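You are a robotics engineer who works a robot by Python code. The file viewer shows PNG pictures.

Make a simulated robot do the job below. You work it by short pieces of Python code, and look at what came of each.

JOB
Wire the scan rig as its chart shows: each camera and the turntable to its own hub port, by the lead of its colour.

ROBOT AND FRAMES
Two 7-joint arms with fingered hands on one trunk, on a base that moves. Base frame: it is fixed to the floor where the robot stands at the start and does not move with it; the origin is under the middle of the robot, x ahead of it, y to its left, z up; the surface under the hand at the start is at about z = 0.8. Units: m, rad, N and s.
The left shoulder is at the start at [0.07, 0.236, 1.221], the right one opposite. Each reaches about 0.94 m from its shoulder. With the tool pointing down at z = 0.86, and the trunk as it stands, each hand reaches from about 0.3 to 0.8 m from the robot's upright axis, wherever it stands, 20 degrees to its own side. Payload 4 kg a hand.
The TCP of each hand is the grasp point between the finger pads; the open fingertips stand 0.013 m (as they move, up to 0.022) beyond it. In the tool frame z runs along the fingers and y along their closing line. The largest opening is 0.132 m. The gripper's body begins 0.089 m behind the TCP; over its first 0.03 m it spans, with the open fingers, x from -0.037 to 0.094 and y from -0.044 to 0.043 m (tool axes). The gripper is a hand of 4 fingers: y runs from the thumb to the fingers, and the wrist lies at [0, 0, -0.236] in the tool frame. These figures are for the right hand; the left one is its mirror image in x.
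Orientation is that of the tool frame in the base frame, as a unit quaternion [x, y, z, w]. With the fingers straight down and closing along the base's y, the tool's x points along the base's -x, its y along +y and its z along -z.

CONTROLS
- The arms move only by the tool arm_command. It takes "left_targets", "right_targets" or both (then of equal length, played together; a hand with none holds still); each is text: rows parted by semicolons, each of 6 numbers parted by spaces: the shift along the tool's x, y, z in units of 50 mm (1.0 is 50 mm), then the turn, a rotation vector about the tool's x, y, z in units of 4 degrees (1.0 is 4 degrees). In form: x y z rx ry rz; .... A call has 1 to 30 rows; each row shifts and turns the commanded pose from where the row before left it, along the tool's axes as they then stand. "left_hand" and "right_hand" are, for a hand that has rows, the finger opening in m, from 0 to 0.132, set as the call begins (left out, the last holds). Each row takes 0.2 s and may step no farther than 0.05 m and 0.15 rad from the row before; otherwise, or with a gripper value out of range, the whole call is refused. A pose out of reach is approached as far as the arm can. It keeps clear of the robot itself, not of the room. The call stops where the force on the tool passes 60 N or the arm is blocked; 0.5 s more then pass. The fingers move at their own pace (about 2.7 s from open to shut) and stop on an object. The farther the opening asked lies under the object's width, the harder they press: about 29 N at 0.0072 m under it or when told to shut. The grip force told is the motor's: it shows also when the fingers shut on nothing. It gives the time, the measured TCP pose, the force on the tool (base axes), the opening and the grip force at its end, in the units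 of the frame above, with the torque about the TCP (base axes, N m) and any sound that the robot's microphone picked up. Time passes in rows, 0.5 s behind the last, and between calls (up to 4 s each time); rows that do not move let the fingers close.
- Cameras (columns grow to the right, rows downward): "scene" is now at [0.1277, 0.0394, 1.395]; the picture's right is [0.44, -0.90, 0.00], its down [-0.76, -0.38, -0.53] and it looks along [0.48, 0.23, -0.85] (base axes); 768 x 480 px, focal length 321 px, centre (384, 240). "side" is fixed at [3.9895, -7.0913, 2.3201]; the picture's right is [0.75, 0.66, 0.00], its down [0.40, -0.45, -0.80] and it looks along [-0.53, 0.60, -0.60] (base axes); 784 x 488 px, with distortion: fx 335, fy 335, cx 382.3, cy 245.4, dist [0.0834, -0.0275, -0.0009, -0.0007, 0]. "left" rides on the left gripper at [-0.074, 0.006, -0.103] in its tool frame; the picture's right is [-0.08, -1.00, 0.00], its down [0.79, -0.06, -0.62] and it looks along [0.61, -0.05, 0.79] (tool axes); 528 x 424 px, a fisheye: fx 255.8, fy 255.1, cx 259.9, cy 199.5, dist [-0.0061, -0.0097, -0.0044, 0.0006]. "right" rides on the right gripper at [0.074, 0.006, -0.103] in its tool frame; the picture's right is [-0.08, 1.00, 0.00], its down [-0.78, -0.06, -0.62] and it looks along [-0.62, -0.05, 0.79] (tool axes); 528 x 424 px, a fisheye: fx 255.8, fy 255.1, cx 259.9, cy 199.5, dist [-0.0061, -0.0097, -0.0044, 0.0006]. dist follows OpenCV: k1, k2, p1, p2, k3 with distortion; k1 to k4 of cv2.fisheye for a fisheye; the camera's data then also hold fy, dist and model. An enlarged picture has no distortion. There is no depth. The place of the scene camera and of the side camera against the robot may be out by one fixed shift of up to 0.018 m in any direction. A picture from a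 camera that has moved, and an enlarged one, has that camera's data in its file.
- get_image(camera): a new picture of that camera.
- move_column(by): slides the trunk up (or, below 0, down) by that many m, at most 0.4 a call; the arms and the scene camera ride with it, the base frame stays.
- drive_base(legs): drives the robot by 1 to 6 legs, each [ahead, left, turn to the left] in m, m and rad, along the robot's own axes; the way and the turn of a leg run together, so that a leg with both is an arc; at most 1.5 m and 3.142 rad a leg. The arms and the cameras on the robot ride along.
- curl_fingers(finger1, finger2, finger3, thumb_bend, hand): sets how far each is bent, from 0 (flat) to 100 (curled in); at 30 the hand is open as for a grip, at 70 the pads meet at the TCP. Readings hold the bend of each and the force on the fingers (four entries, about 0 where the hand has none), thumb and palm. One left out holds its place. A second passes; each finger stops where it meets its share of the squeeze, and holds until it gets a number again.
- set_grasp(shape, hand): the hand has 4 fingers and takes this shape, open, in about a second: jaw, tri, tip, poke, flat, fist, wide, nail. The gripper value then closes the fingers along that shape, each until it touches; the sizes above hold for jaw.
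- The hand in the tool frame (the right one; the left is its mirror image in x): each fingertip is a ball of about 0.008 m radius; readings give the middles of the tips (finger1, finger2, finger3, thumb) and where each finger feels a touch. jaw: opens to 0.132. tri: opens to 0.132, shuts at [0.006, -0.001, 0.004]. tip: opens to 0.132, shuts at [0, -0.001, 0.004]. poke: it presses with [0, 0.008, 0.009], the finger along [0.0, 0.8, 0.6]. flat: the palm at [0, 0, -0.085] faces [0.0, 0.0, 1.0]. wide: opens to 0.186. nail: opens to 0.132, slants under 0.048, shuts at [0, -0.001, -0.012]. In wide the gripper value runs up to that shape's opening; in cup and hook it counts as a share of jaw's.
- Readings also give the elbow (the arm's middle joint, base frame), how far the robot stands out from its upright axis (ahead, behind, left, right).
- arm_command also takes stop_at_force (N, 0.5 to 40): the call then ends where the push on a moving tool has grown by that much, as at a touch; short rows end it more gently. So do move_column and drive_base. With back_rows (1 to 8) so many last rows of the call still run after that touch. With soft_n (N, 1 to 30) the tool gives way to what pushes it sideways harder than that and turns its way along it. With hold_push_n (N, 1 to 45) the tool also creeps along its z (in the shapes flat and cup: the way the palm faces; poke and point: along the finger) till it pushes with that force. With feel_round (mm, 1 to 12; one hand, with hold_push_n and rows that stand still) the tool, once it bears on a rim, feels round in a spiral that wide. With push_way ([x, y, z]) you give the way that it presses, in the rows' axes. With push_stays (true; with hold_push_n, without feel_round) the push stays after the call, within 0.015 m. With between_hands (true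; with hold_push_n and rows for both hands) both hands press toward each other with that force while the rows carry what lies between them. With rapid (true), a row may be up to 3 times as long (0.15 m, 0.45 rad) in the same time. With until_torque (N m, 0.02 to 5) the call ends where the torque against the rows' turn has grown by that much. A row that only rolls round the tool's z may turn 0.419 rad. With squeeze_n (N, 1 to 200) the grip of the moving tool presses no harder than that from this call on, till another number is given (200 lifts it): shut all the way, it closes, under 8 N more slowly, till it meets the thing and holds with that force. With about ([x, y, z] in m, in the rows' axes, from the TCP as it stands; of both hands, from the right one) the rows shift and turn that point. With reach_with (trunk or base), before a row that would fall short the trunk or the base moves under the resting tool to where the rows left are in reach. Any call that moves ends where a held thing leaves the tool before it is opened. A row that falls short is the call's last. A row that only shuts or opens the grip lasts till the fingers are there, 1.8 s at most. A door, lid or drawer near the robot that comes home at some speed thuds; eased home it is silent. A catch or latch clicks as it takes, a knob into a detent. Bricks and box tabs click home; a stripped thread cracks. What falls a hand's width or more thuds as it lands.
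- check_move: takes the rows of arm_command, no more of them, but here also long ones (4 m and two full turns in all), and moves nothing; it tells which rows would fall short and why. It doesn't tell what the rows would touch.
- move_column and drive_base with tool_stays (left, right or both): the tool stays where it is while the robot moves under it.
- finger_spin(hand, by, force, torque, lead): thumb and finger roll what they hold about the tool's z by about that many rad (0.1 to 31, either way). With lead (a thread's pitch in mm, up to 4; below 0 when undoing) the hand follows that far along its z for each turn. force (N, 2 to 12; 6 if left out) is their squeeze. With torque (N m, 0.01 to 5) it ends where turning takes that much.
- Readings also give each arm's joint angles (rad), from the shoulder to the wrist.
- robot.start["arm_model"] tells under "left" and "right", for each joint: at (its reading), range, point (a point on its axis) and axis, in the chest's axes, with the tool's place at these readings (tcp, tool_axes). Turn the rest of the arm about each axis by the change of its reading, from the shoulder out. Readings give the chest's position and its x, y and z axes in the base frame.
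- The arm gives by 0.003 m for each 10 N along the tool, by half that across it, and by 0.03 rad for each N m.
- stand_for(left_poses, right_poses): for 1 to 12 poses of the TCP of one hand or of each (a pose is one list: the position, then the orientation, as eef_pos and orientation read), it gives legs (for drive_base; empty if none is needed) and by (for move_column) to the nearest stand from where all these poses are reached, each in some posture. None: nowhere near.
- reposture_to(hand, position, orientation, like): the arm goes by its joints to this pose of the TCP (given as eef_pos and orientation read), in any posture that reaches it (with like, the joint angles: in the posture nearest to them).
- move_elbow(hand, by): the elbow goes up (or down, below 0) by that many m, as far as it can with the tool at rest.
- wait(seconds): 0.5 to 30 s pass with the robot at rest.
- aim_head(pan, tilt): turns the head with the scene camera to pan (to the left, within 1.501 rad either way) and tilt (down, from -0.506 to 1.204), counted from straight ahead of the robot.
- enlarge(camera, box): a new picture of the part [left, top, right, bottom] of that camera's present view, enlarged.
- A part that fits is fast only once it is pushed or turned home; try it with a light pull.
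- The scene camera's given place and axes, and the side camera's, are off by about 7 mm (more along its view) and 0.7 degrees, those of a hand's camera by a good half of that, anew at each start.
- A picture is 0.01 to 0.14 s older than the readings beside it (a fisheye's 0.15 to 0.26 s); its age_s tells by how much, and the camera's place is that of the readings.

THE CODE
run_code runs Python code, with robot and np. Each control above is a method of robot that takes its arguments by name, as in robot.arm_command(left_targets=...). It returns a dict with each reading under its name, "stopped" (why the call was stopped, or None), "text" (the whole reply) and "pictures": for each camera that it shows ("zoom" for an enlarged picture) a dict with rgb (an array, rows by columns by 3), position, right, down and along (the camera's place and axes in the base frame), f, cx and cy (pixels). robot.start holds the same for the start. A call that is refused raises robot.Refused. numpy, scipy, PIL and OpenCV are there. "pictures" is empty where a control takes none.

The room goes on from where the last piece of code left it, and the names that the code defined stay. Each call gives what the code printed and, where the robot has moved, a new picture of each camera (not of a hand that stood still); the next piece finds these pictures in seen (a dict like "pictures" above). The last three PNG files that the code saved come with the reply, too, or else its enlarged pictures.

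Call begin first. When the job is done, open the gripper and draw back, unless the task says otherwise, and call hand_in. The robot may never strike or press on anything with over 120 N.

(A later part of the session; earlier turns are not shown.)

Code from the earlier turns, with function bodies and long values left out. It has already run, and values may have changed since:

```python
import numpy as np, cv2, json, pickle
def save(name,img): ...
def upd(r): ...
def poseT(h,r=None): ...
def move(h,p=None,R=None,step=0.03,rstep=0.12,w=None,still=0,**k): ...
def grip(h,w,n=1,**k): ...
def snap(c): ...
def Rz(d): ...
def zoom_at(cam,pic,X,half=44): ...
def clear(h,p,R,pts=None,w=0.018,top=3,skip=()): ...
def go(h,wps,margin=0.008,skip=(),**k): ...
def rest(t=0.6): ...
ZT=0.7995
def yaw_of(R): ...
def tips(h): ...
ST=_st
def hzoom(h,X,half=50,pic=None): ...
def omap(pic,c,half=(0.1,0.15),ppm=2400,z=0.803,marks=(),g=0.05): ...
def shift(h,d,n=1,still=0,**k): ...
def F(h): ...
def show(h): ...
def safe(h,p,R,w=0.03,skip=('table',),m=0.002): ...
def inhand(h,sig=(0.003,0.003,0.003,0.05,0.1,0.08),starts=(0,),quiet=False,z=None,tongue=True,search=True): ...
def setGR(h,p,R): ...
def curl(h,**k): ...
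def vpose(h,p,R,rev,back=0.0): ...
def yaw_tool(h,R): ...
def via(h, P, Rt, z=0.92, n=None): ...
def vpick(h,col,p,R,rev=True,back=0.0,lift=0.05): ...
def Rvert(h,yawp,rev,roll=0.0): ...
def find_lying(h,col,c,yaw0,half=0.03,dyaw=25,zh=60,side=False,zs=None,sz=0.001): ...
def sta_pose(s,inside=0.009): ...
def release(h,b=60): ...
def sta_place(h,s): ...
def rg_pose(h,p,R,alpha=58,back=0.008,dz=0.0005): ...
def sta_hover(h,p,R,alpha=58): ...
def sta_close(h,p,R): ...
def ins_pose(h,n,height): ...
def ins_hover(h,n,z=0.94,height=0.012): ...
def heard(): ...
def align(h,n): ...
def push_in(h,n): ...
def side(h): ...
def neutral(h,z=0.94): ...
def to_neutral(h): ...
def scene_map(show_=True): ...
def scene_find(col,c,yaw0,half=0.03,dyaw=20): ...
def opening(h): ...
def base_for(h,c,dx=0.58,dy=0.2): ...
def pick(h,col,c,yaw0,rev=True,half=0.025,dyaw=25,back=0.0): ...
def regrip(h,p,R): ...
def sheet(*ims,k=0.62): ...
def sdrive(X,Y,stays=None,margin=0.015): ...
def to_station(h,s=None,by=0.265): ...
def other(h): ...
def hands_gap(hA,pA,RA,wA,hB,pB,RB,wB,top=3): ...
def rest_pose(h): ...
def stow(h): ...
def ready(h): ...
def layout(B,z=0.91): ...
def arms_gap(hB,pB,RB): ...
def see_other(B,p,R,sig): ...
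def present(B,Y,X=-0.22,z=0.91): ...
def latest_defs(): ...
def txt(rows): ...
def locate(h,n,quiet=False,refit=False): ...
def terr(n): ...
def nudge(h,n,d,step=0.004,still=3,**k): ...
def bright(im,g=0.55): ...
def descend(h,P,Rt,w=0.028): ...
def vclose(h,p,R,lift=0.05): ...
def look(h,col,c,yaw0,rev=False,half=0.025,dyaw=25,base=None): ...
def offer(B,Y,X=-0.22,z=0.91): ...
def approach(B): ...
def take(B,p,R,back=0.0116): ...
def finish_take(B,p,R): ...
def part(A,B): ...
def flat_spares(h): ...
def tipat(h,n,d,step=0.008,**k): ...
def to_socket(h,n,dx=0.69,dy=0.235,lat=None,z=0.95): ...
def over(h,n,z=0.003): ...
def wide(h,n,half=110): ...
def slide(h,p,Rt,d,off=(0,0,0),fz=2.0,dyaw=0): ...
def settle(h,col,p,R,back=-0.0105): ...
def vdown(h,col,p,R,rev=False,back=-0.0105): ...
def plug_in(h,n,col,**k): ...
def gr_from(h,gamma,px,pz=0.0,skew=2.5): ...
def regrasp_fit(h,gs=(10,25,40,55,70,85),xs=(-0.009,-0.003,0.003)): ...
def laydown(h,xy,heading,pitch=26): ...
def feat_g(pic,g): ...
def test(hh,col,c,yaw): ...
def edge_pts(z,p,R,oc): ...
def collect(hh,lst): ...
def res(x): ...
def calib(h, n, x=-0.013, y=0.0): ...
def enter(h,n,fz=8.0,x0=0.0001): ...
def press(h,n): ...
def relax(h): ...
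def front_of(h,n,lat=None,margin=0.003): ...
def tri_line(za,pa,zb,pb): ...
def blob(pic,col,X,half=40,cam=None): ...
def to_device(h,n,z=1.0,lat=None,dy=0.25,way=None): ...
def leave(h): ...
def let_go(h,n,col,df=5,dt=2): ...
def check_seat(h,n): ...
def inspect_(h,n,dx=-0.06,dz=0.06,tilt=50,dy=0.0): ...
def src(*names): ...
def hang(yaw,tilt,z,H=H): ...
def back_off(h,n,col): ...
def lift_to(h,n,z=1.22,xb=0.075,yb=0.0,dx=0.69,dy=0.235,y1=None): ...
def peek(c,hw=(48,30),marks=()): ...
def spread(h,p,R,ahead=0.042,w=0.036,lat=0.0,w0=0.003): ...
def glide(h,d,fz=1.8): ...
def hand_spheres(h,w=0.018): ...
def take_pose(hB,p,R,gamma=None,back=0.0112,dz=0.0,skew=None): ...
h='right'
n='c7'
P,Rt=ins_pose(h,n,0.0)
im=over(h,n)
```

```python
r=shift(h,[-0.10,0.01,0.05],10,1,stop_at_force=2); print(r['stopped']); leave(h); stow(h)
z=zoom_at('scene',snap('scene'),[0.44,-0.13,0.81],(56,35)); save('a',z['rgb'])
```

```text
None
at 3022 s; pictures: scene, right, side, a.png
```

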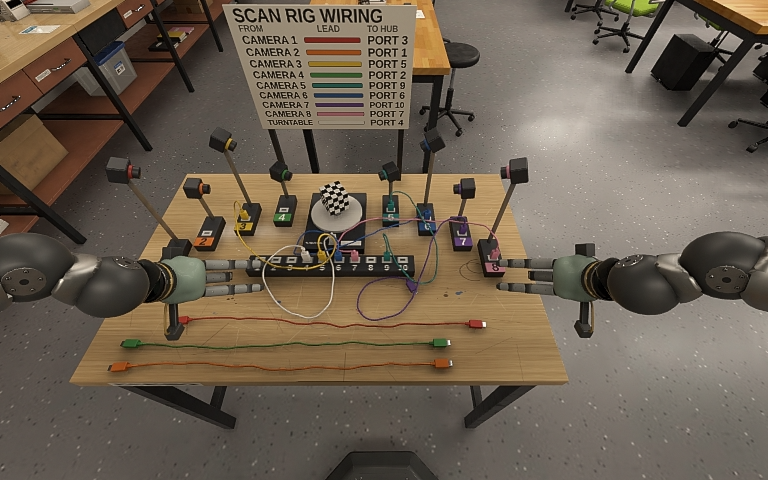

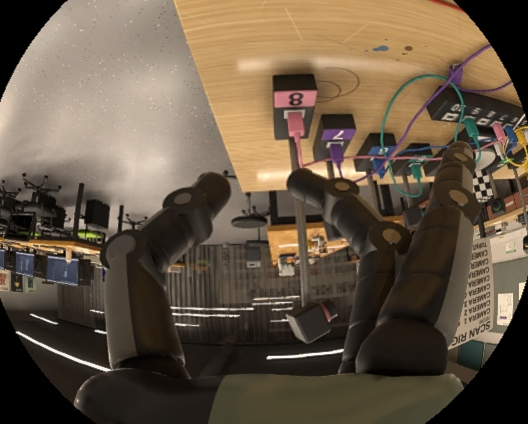

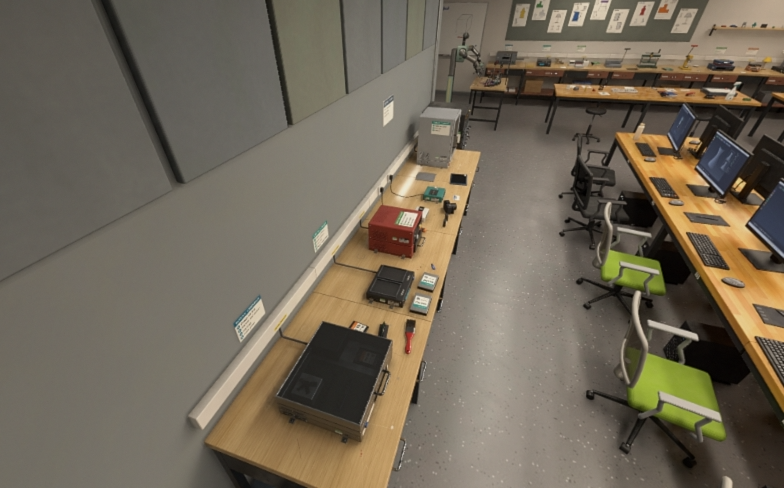

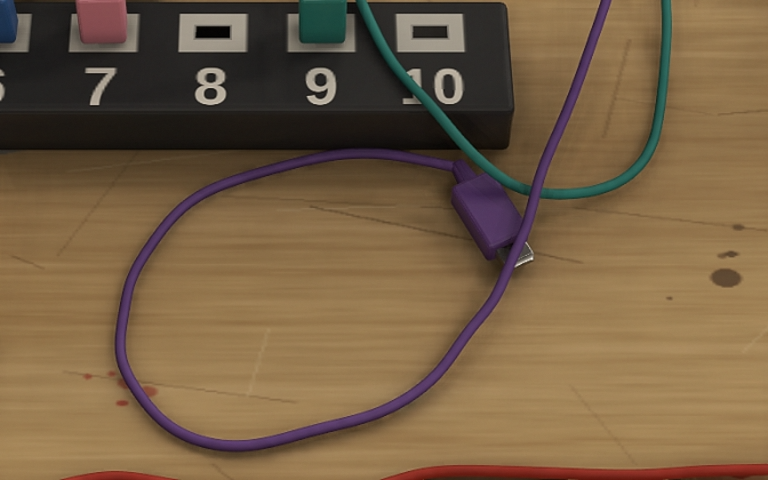

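```python
A='right'; col='purple'
ready(A); sdrive(-0.15,0.02)
P,Rt=vpose(A,np.array([0.42,-0.18,0]),Rz(-165),False)
upd(robot.set_grasp(shape='tip',hand=A)); go(A,via(A,P+[0,0,0.075],Rt,0.94),w=0.028); rest()
p,R,im=find_lying(A,col,(0.45,-0.175),-150,0.03); pic=hzoom(A,[0.42,-0.18,0.8],130); save('a',omap(pic,(0.42,-0.18),(0.08,0.12),4000,0.803,g=0.02)); save('b',im)
```

```text
purple p [ 0.4527 -0.1763  0.8061] yaw -153.4 inl 0.75 score 0.68
at 3029 s; pictures: scene, right, left, side, a.png, b.png
```

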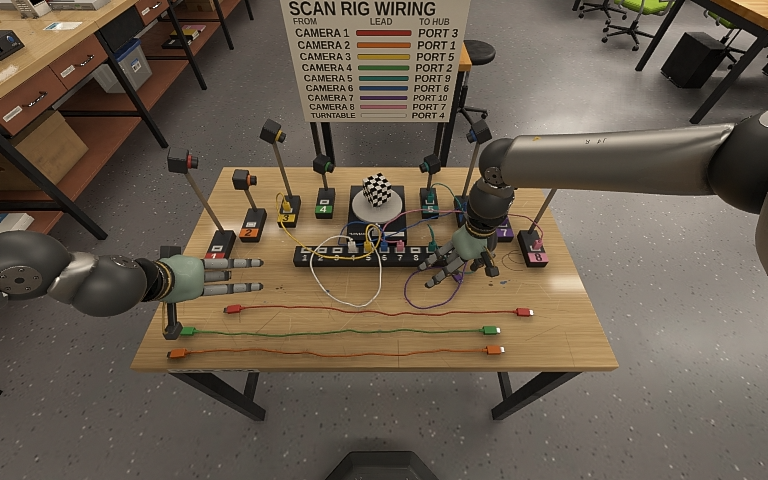

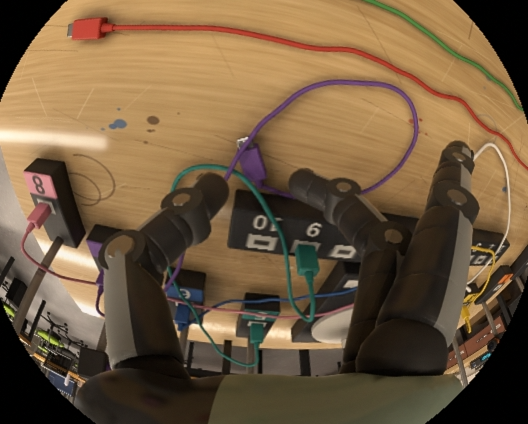

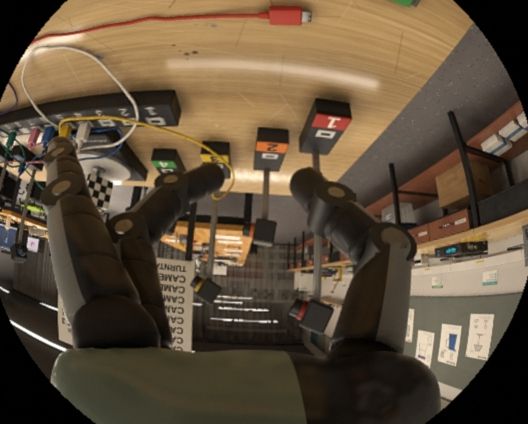

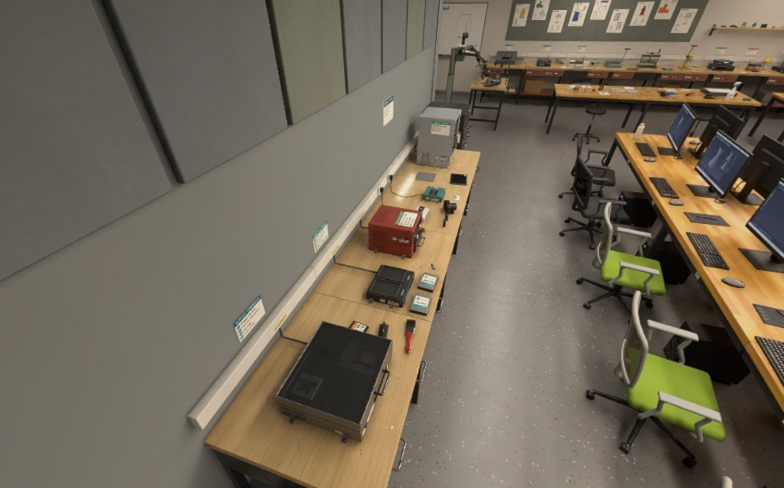

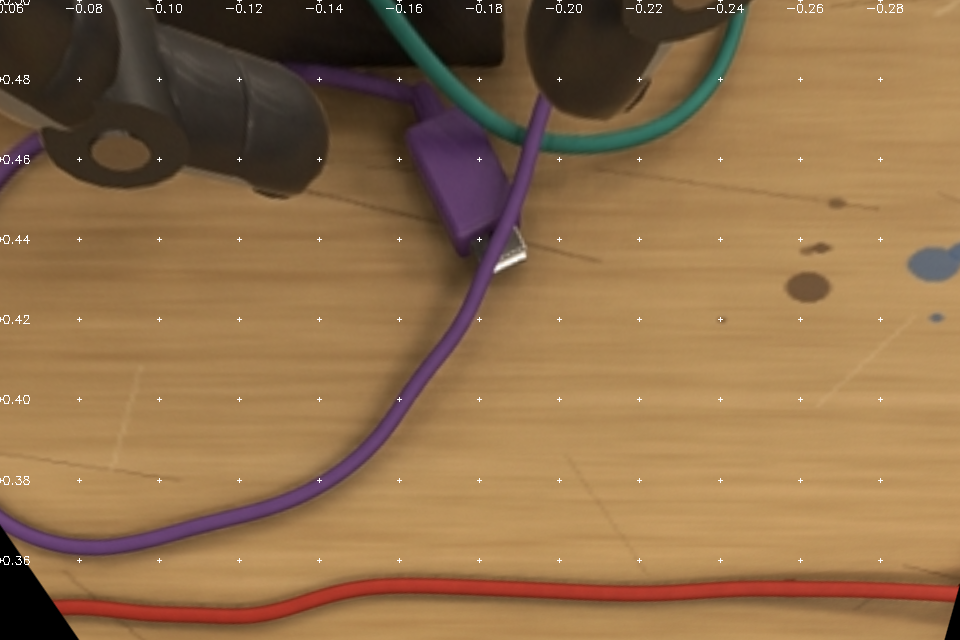

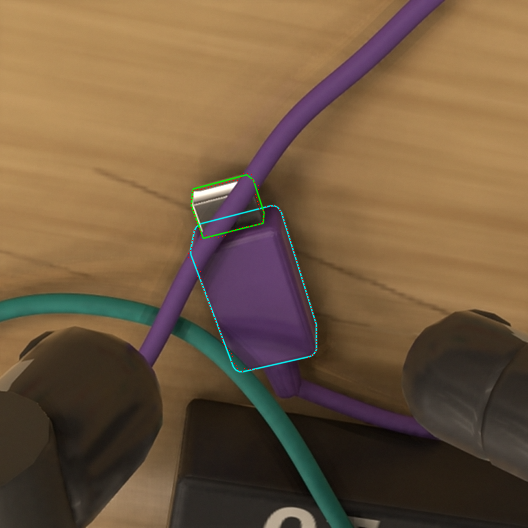

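```python
Rt=Rvert(A,180,False); grip(A,0.002,6); flat_spares(A); show(A)
slide(A,np.array([0.413,-0.135,0]),Rt,[0,-0.105],fz=1.8)
go(A,[(np.array([0.41,-0.20,0.89]),Rt)]); rest(0.5)
pic=hzoom(A,[0.42,-0.20,0.8],130); save('a',omap(pic,(0.42,-0.19),(0.08,0.12),4000,0.803,g=0.02))
```

```text
right fingers w 0.0816 bend [14.0, 71.0, 1.0, 70.0] ff [0.0, 0.1, 0.0, 0.1, 0.0, 0.1] tips [[0.0231, 0.0886, -0.0011], [0.0, 0.0052, 0.0048], [-0.0226, 0.1024, -0.0128], [-0.0003, -0.0042, 0.0034]]
pressed [0.0182 0.0196] [-0.1  0.   0. ] [0.0, 0.1, 0.0, 0.1, 0.1, 0.1]
[-0.3 -0.1  0. ] [-0.1  0.3 -0.3] [0.2 0.  0.2] [-0.1  0.  -0.1] [0.3 0.3 0.3] [ 0.2 -0.3  0.2] [-0.3  0.   0.1]
at 3059 s; pictures: scene, right, side, a.png
```

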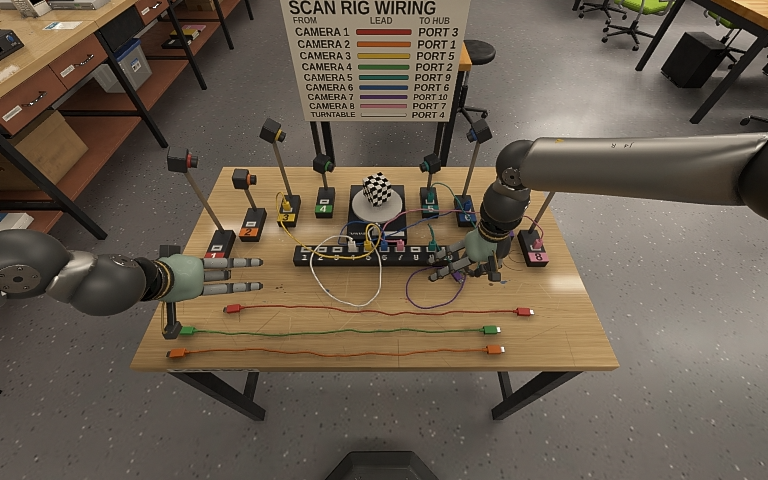

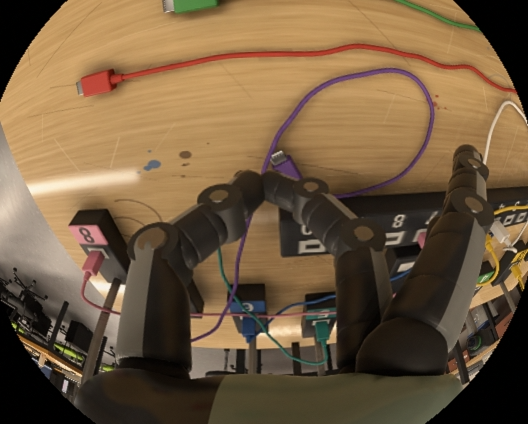

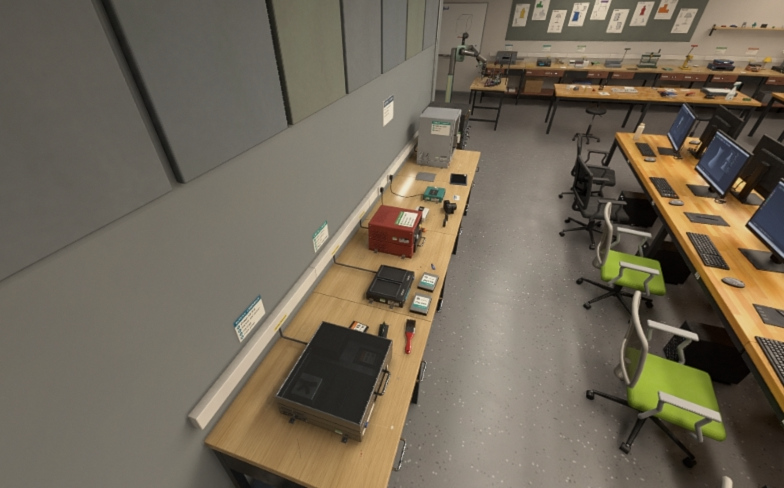

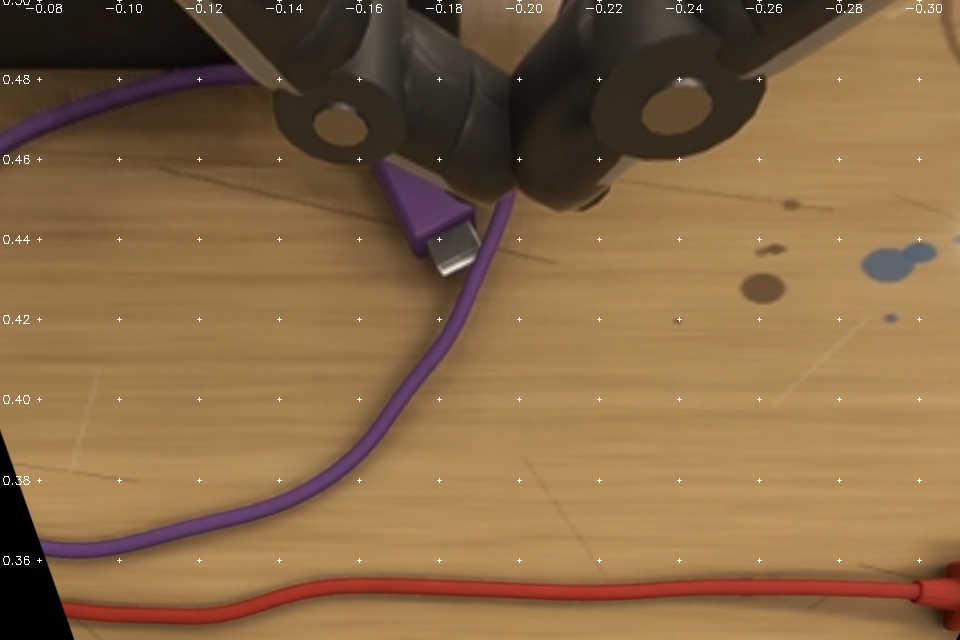

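```python
code='''
def land(h,xy,Rt,fz=1.5):
    T=np.array(ST['r'][h+'_fingertips'])[[1,3]].mean(0); P=np.r_[xy[0],xy[1],ZT+0.0105]-Rt@T
    safe(h,P,Rt,opening(h)); go(h,via(h,P+[0,0,0.025],Rt,0.86),margin=0.003); move(h,P+[0,0,0.005],Rt,step=0.005,still=2,stop_at_force=3)
    for i in range(12):
        if F(h)[2]>fz: break
        shift(h,[0,0,-0.0007],1,2)
    print('landed',(tips(h)[[1,3],2]-ZT).round(4),F(h).round(1),ST['r'][h+'_finger forces'])
def hover_map(h,c,Rt,half=(0.08,0.12),z=0.90,w=0.06):
    go(h,via(h,np.r_[c[0],c[1],z],Rt,z),w=w,still=3); rest(0.5)
    return omap(hzoom(h,[c[0],c[1],0.8],130),c,half,4000,0.803,g=0.02)
'''
open('lib57.py','w').write(code); exec(code)
land(A,(0.412,-0.14),Rt); glide(A,np.array([0.0,-0.10])); shift(A,[0,0.004,0.03],3,1)
save('a',hover_map(A,(0.42,-0.19),Rt))
```

```text
landed [0.0105 0.0119] [-0.1  0.   2. ] [0.1, 0.0, 0.0, 0.0, 0.1, 0.2]
[0.1 0.8 2. ] [0.4 1.1 2. ] [0.2 0.9 2. ] [-0.1 -0.1  2.6] [-0.5  1.6  2.8] [ 0.2 -0.   0.4] [-0.2  0.6  2. ] [0.2 0.7 2.2] [-0.2  1.5  2. ] [0.0101 0.0115] [0.1, 0.0, 0.0, 0.0, 0.1, 0.0]
at 3082 s; pictures: scene, right, side, a.png
```

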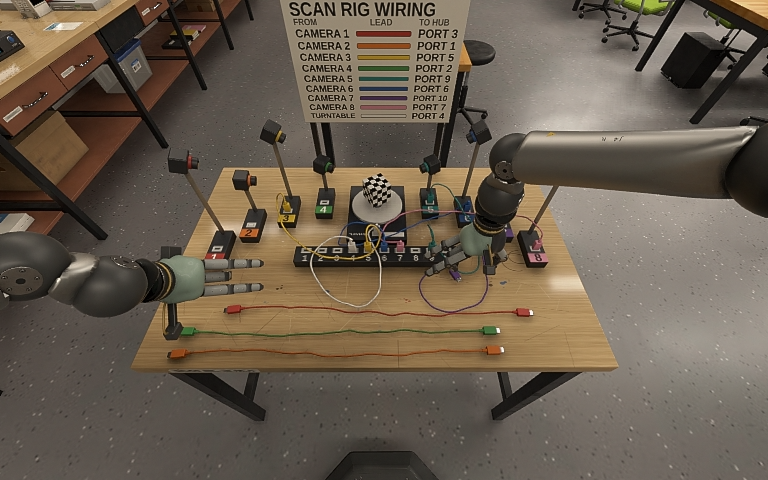

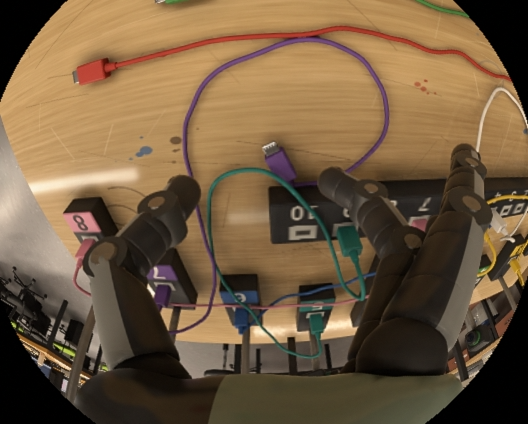

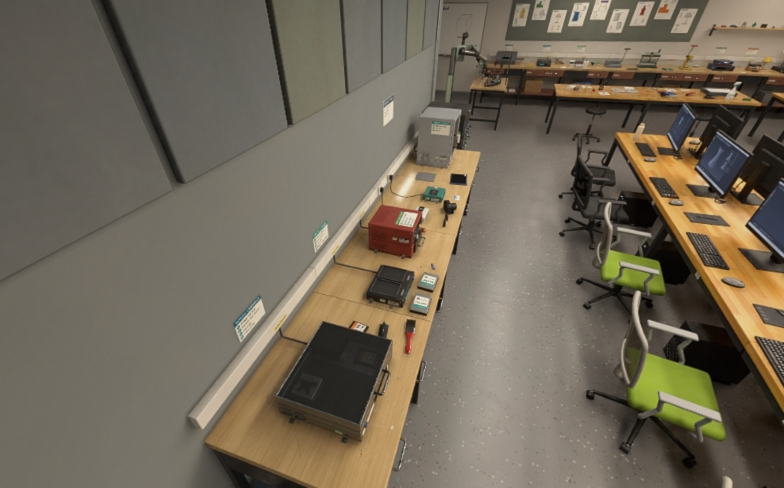

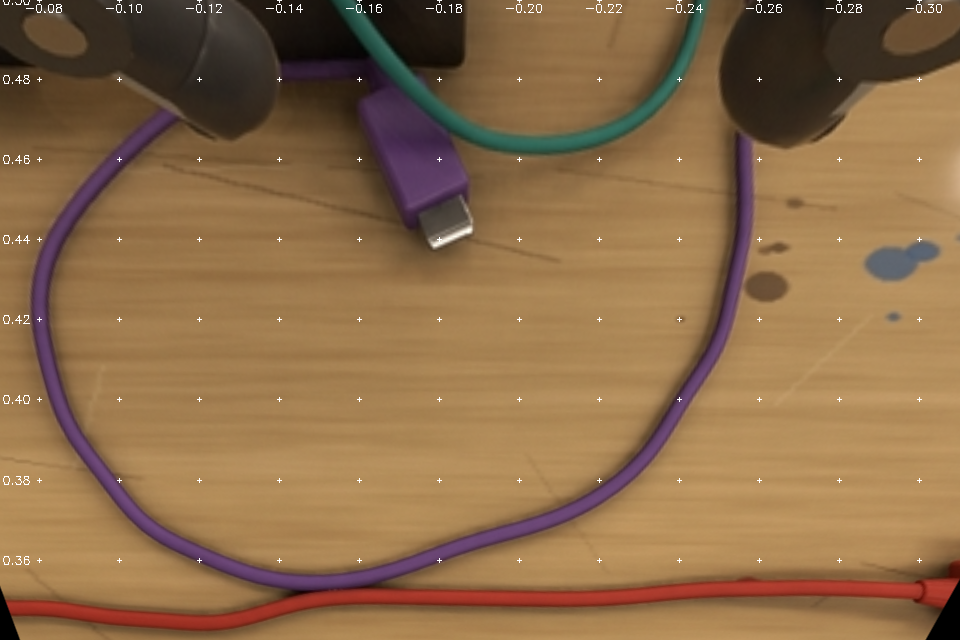

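```python
p,R,im=find_lying(A,col,(0.458,-0.172),-158,0.015); Rt=Rvert(A,yaw_of(R),False)
P,_=vpose(A,p,R,False,-0.0108); print(clear(A,P,Rt,w=0.028,skip=('table',)))
upd(robot.set_grasp(shape='tip',hand=A)); grip(A,0.029,6)
land(A,(p+R[:,0]*0.038)[:2],Rt); rest(0.5); p,R,im0=find_lying(A,col,p,yaw_of(R),0)
T=tips(A)[[1,3]].mean(0); glide(A,p+R[:,0]*0.0108-T); shift(A,[0,0,0.002],1,2)
p,R,im1=settle(A,col,p,R,-0.0108); sheet(im0,im1,k=0.9)
```

```text
purple p [ 0.4598 -0.1736  0.8057] yaw -155.7 inl 0.77 score 0.73
[(0.0194, 'hub', 'thumb'), (0.0572, 'boot_p9', 'spare'), (0.0597, 'plug_p9', 'spare')]
landed [0.0097 0.0125] [-0.4 -0.3  1.6] [0.1, 0.4, 0.0, 0.0, 1.3, 0.1]
purple p [ 0.4601 -0.1739  0.8061] yaw -156.0 inl 0.89 score 0.82
[-0.8 -0.7  2.2] [0.1 0.3 0.2] [-0.5 -0.3  2.9] [0.01   0.0114] [0.1, 0.7, 0.1, 0.0, 1.7, 0.0]
purple p [ 0.4594 -0.1735  0.8052] yaw -155.9 inl 0.95 score 0.85
purple p [ 0.46   -0.1733  0.8059] yaw -155.7 inl 0.95 score 0.83
down: heights [10.9 11.7] ff [0.1, 2.0, 0.1, 0.1, 4.8, 0.1] F [-1.9 -0.9  6.4] tips in plug [[9.7, -22.6, 4.3], [9.7, 23.6, 5.6]]
at 3105 s; pictures: scene, right, side, a.png
```

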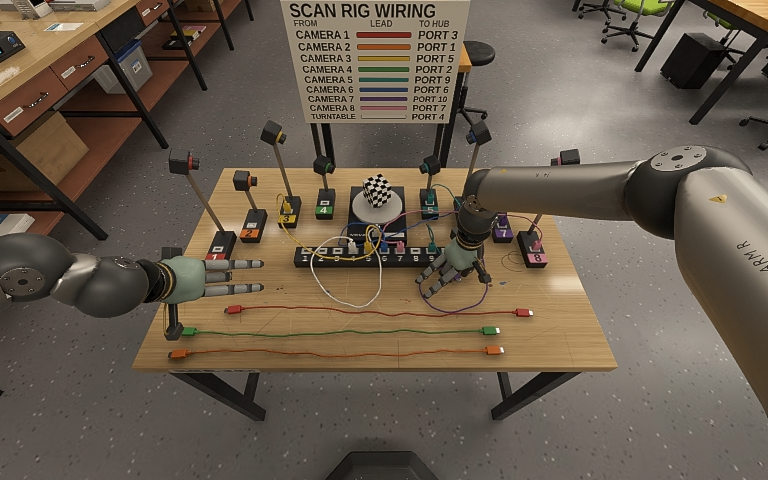

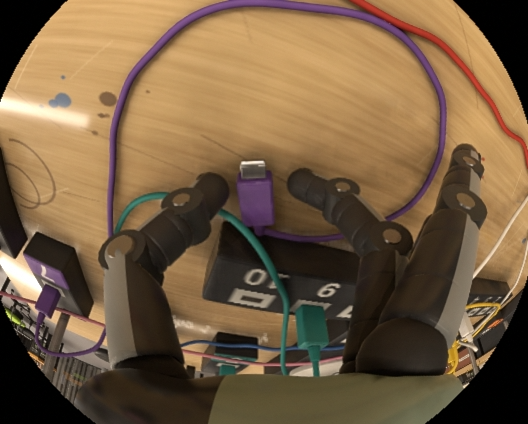

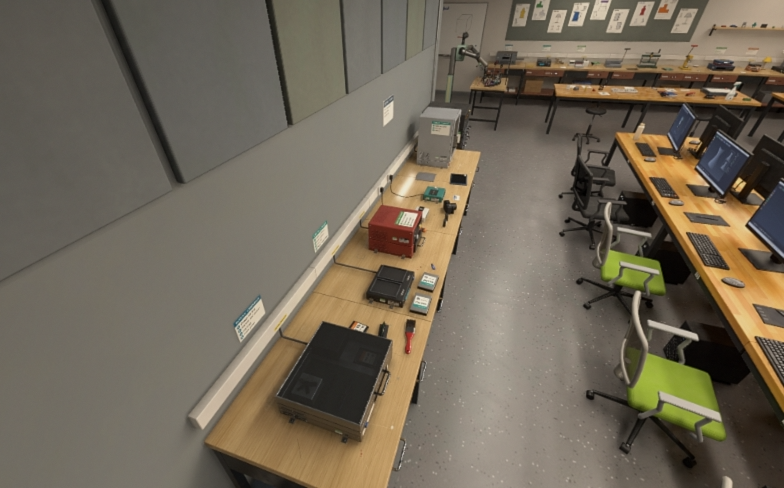

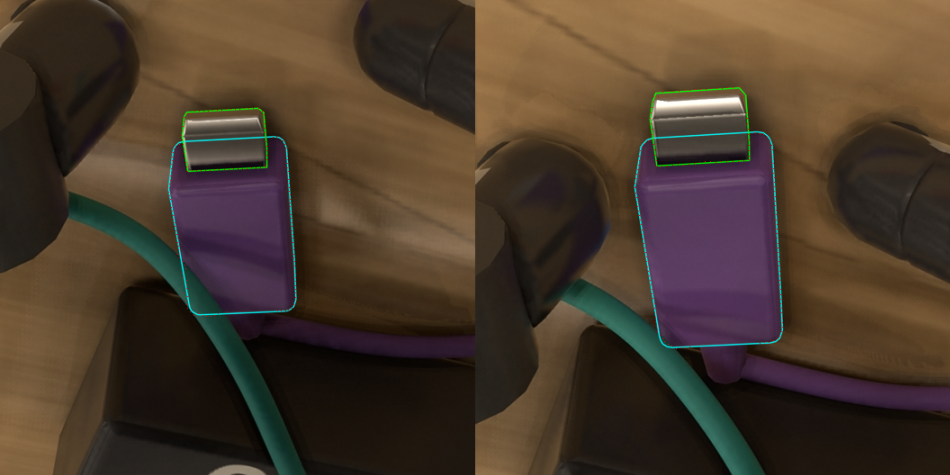

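```python
grip(A,0.0,6,squeeze_n=6); grip(A,0.0,4,squeeze_n=16); setGR(A,p,R); im0=inhand(A,sig=(0.003,0.003,0.001,0.03,0.03,0.08)); show(A)
ff=ST['r'][A+'_finger forces']
assert min(ff[1],ff[4])>8 and 0.008<opening(A)<0.018
shift(A,[0,0,0.005],3,1); curl(A,finger1=0,finger3=0); shift(A,R[:,0]*0.035+[0,0,0.003],7,1,stop_at_force=2); shift(A,[0,0,0.045],5,2,stop_at_force=2); flat_spares(A)
im=inhand(A,search=False); show(A); sheet(im0,im,k=0.9)
```

```text
inhand: pinch in plug [9.1 0.3 3.4] gamma 90.0 change [-0.   0.4 -0.4] [1.5 0.1 2.1] inl 0.91 score 0.77
right tip w 0.0129 bend [19.0, 68.0, 19.0, 65.0] ff [0.0, 15.3, 0.1, 0.0, 20.6, 0.0] tips [[0.0237, 0.0843, 0.0014], [0.0, 0.0121, 0.0052], [-0.0218, 0.0851, 0.0002], [0.0, -0.0172, 0.0037]]
inhand: pinch in plug [9.5 0.3 3.8] gamma 89.5 change [-0.3  0.  -0.3] [-0.8  0.5 -0.2] inl 0.92 score 0.73
right fingers w 0.1112 bend [0.0, 68.0, 7.0, 65.0] ff [0.1, 15.7, 0.1, 0.0, 15.6, 0.1] tips [[0.0226, 0.1061, -0.015], [0.0, 0.0121, 0.0052], [-0.0233, 0.0969, -0.0061], [0.0, -0.0172, 0.0037]]
at 3117 s; pictures: scene, right, side, a.png
```

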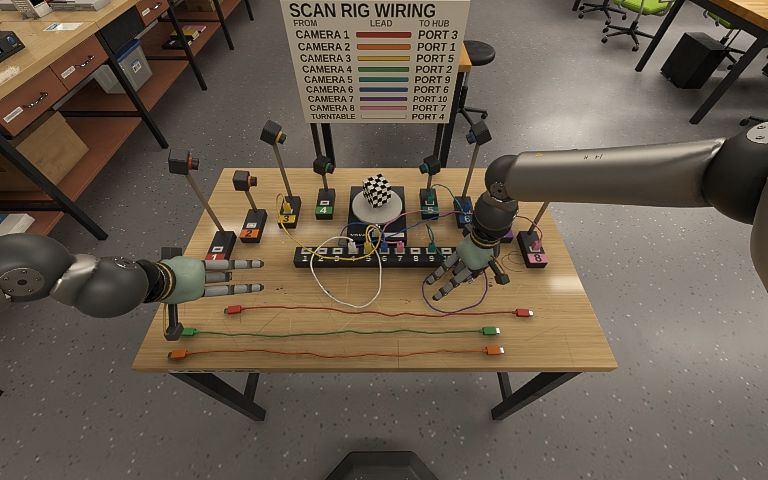

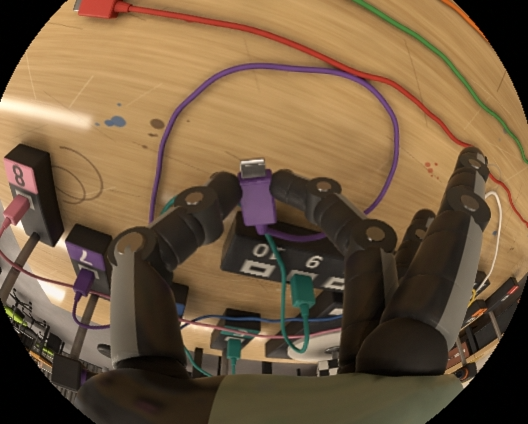

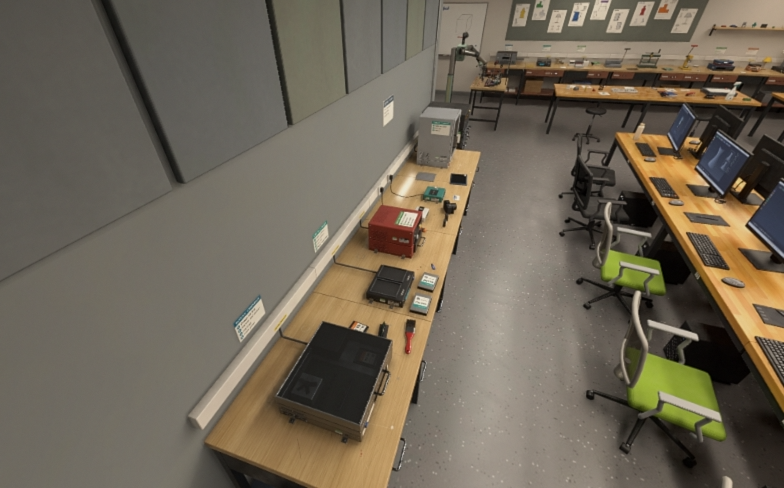

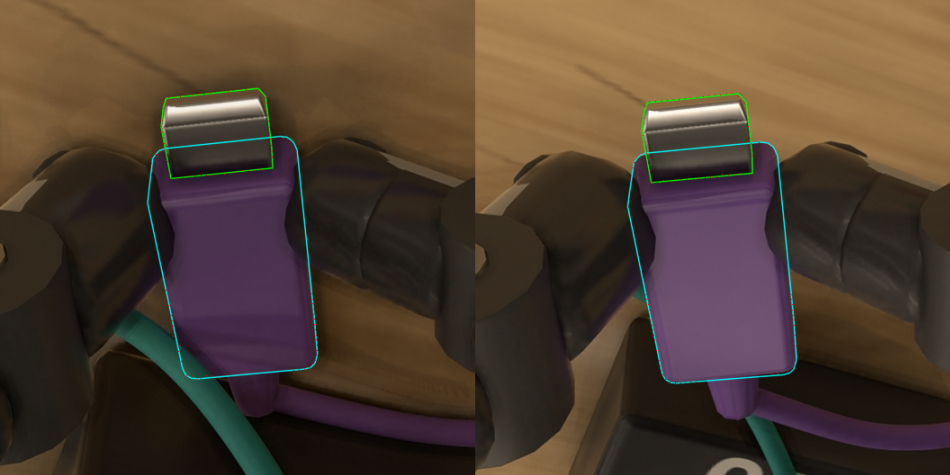

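```python
pa,Ra=poseT(A); go(A,[(np.r_[pa[0]-0.03,pa[1]+0.02,0.92],Ra)],stop_at_force=2)
im0=offer('left',-0.12,z=0.93); p,R,im=approach('left'); sheet(im0,im,k=0.9)
```

```text
inhand: pinch in plug [9.8 0.3 4.4] gamma 89.8 change [-0.4  0.  -0.6] [ 0.7 -0.3 -0. ] inl 0.90 score 0.83
[(('finger', 'thumb'), 0.0032), (('thumb', 'finger'), 0.0059), (('palm', 'cam'), 0.0159), (('thumb', 'thumb'), 0.0233)]
seen: off [ 1.5  2.7 -0.9] [ 1.  -0.9 -0.3] score 0.95
at 3135 s; pictures: scene, right, left, side, a.png
```

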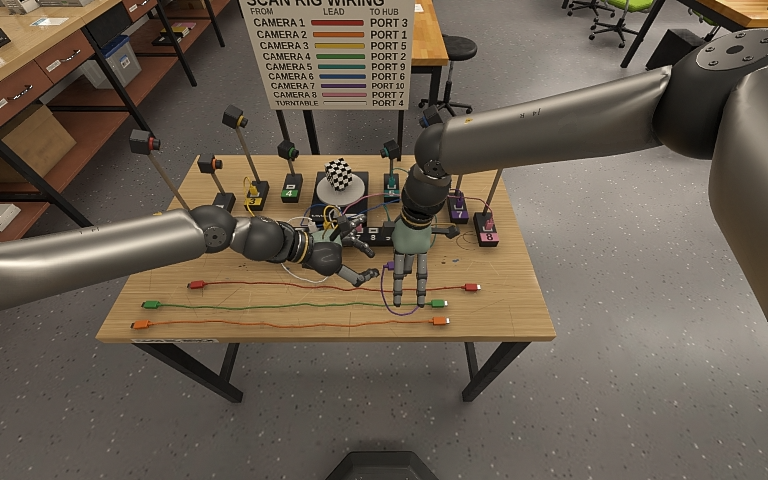

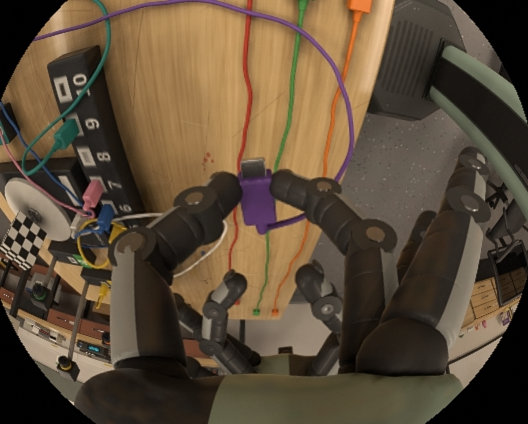

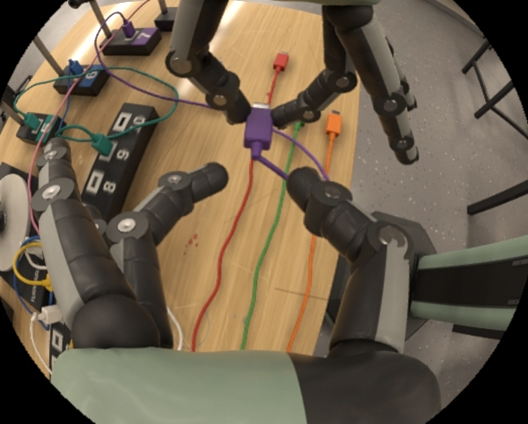

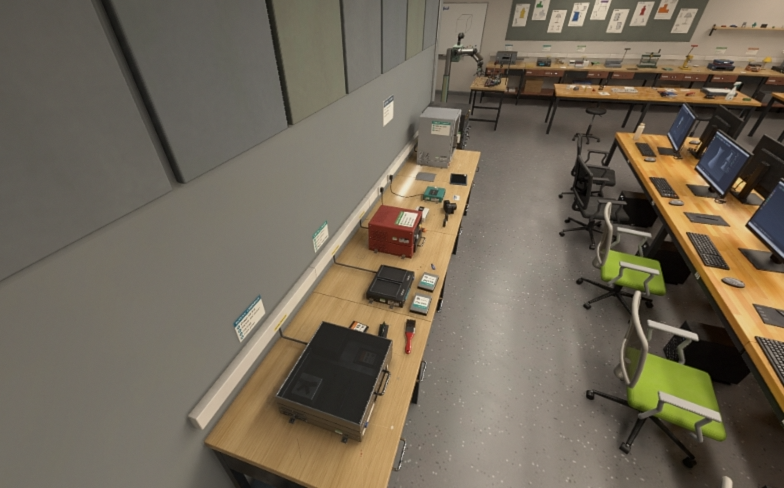

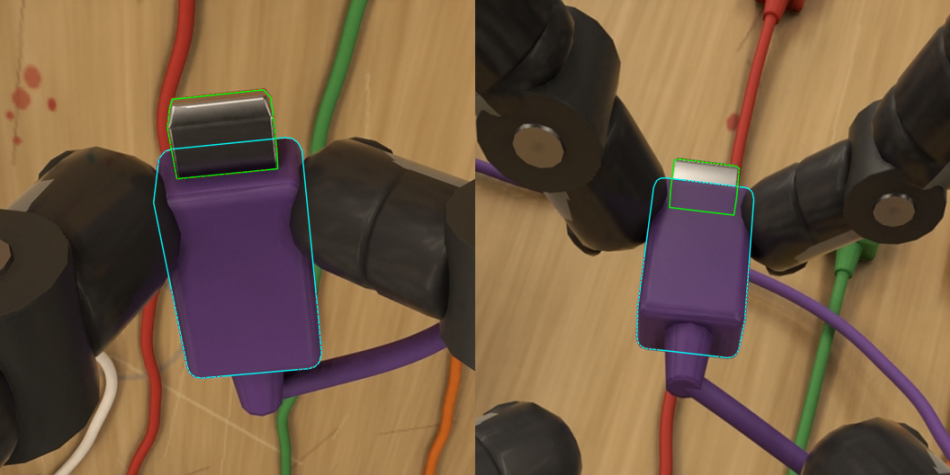

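```python
im=take('left',p,R,back=0.0122); h='left'; n='p10'; save('a',im)
```

```text
seen: off [ 0.1 -1.4 -0.5] [ 0.2 -0.2  0.3] score 0.97
seen: off [ 0.3 -0.1  1.2] [ 0.1 -0.1 -0.4] score 0.96
seen: off [-1.1  1.7 -0.7] [ 0.  -0.   0.2] score 0.96
seen: off [ 0.7 -0.3 -0.6] [0.1 0.  0. ] score 0.95
tips in plug [[-12.6, 22.9, 0.5], [-11.3, -24.5, 0.5]]
B [0.0, 3.7, 0.0, 0.1, 4.3, 0.0] A [0.0, 15.4, 0.1, 0.0, 16.1, 0.1] [-0.3 -0.1  0. ]
seen: off [-0.2  0.3 -0. ] [ 0.4  0.4 -0.3] score 0.92
B [0.0, 12.0, 0.0, 0.0, 13.0, 0.0] tips in plug [[-12.3, 13.9, -0.2], [-12.3, -16.1, 1.0]]
inhand: pinch in plug [-10.6  -0.8  -0.2] gamma 26.0 change [-0.5  0.6  0.4] [-0.9  0.4 -0.1] inl 0.98 score 0.91
ff [0.0, 21.7, 0.0, 0.1, 21.8, 0.0]
at 3160 s; pictures: scene, right, left, side, a.png
```

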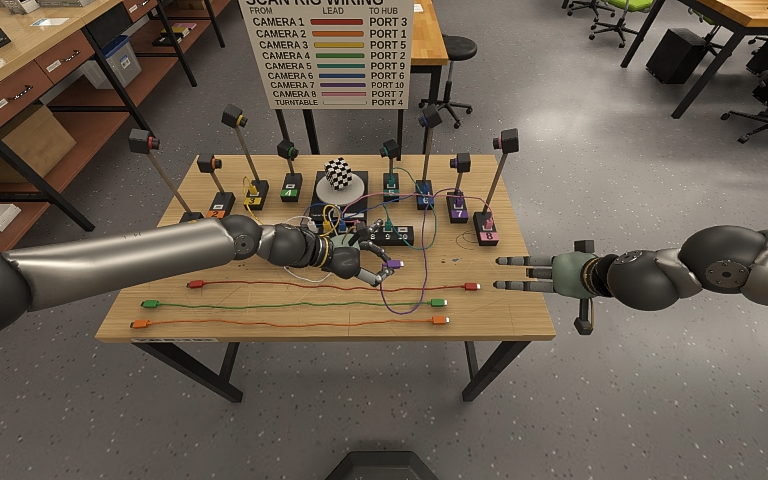

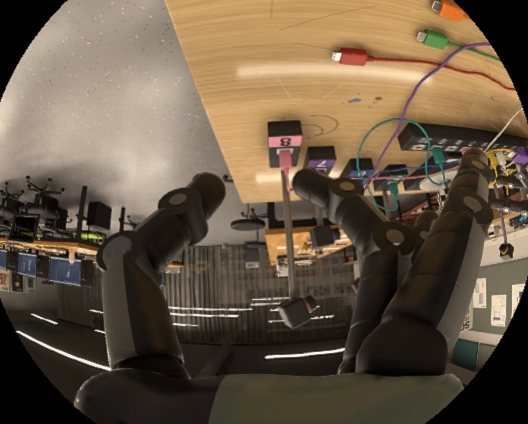

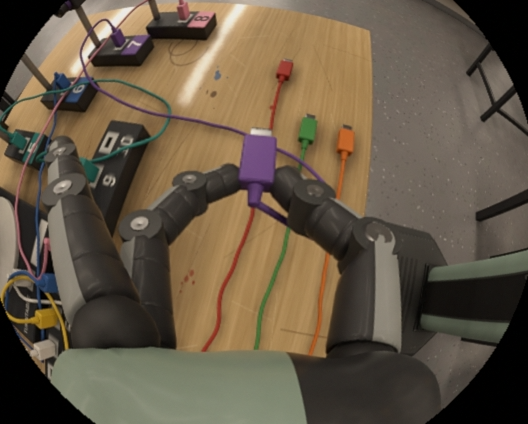

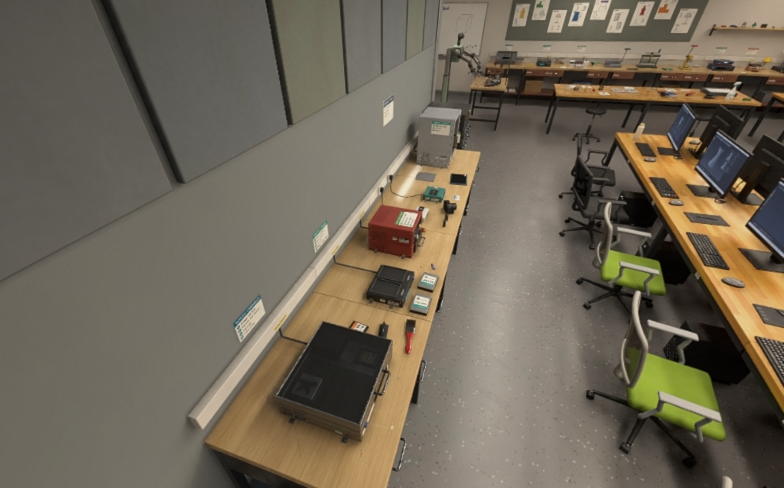

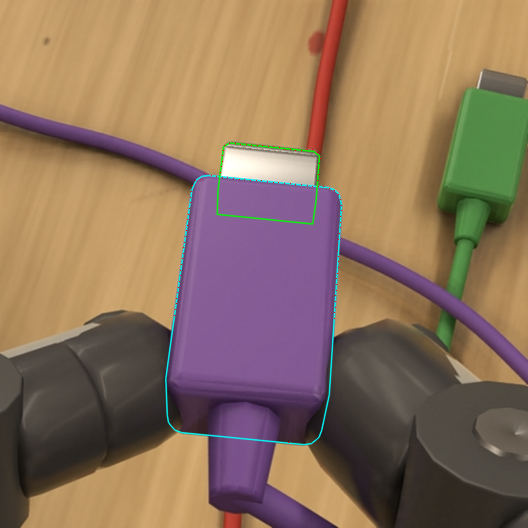

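```python
P,Rt=lift_to(h,n,z=1.25,xb=-0.01,yb=-0.09,y1=-0.22); i1=peek([0.55,-0.25,0.9],(96,60))
go(h,[(np.r_[0.50,-0.26,1.12],Rt),(np.r_[0.50,-0.25,1.02],Rt)],step=0.012,stop_at_force=2.0); rest(1); sheet(i1,peek([0.52,-0.25,0.85],(96,60)),k=0.9)
```

```text
at 3199 s; pictures: scene, right, left, side, a.png
```

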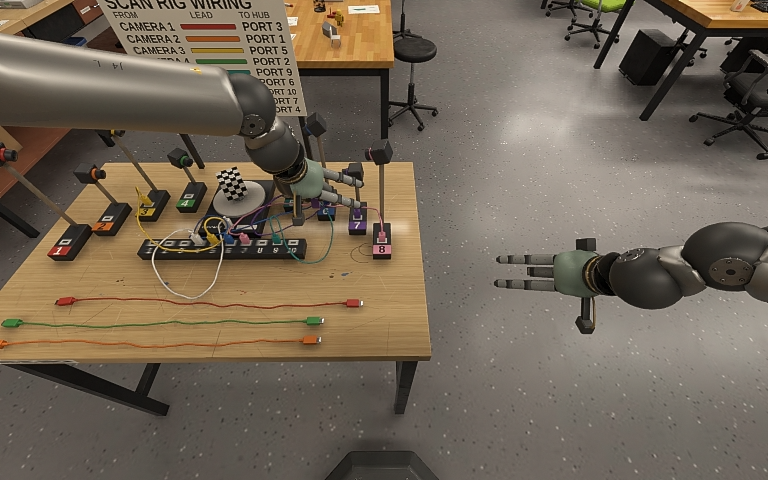

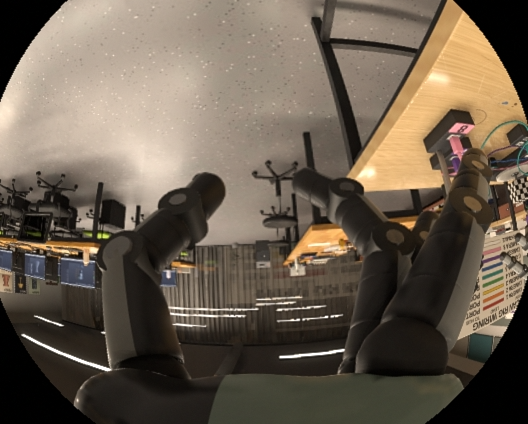

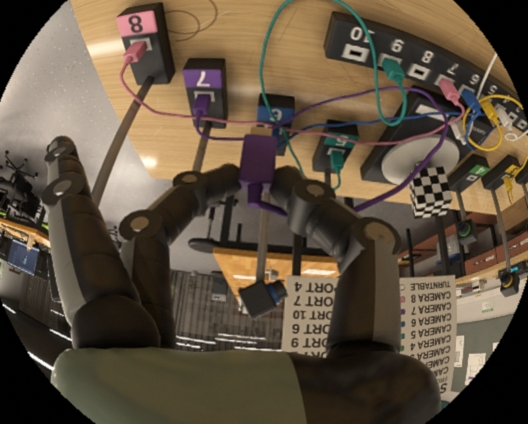

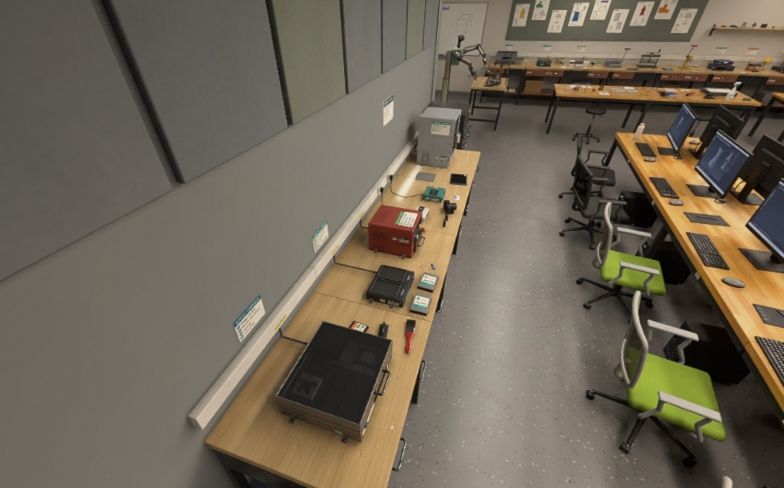

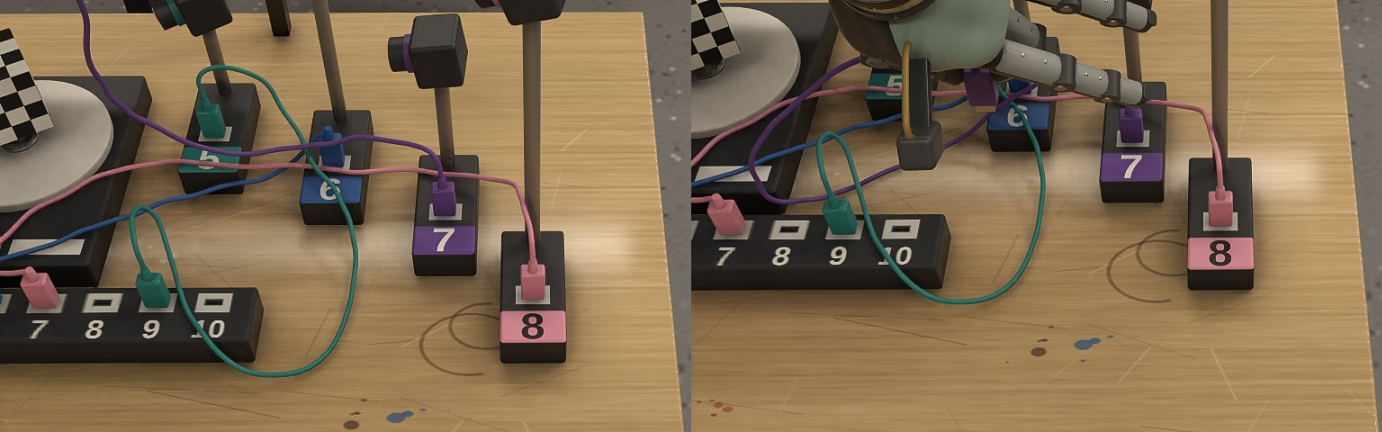

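```python
go(h,[(np.r_[0.56,-0.21,0.98],Rt),(np.r_[0.56,P[1]-0.03,0.93],Rt)],step=0.012,stop_at_force=2.0,margin=0.005)
im=front_of(h,n,-0.022); sheet(im,wide(h,n),k=0.9); save('b',peek([0.58,-0.08,0.85],(96,60)))
```

```text
clear at seat [(-0.0006, 'boot_p9', 'thumb'), (0.0023, 'plug_p9', 'thumb'), (0.0154, 'hub', 'thumb')]
tip err [-21.1   2.    7.6] turn [ 0.3 -0.1  0.3] plug inl 1.00 sock inl 0.86 F [-0.   0.3 -0.1]
at 3210 s; pictures: scene, left, side, a.png, b.png
```

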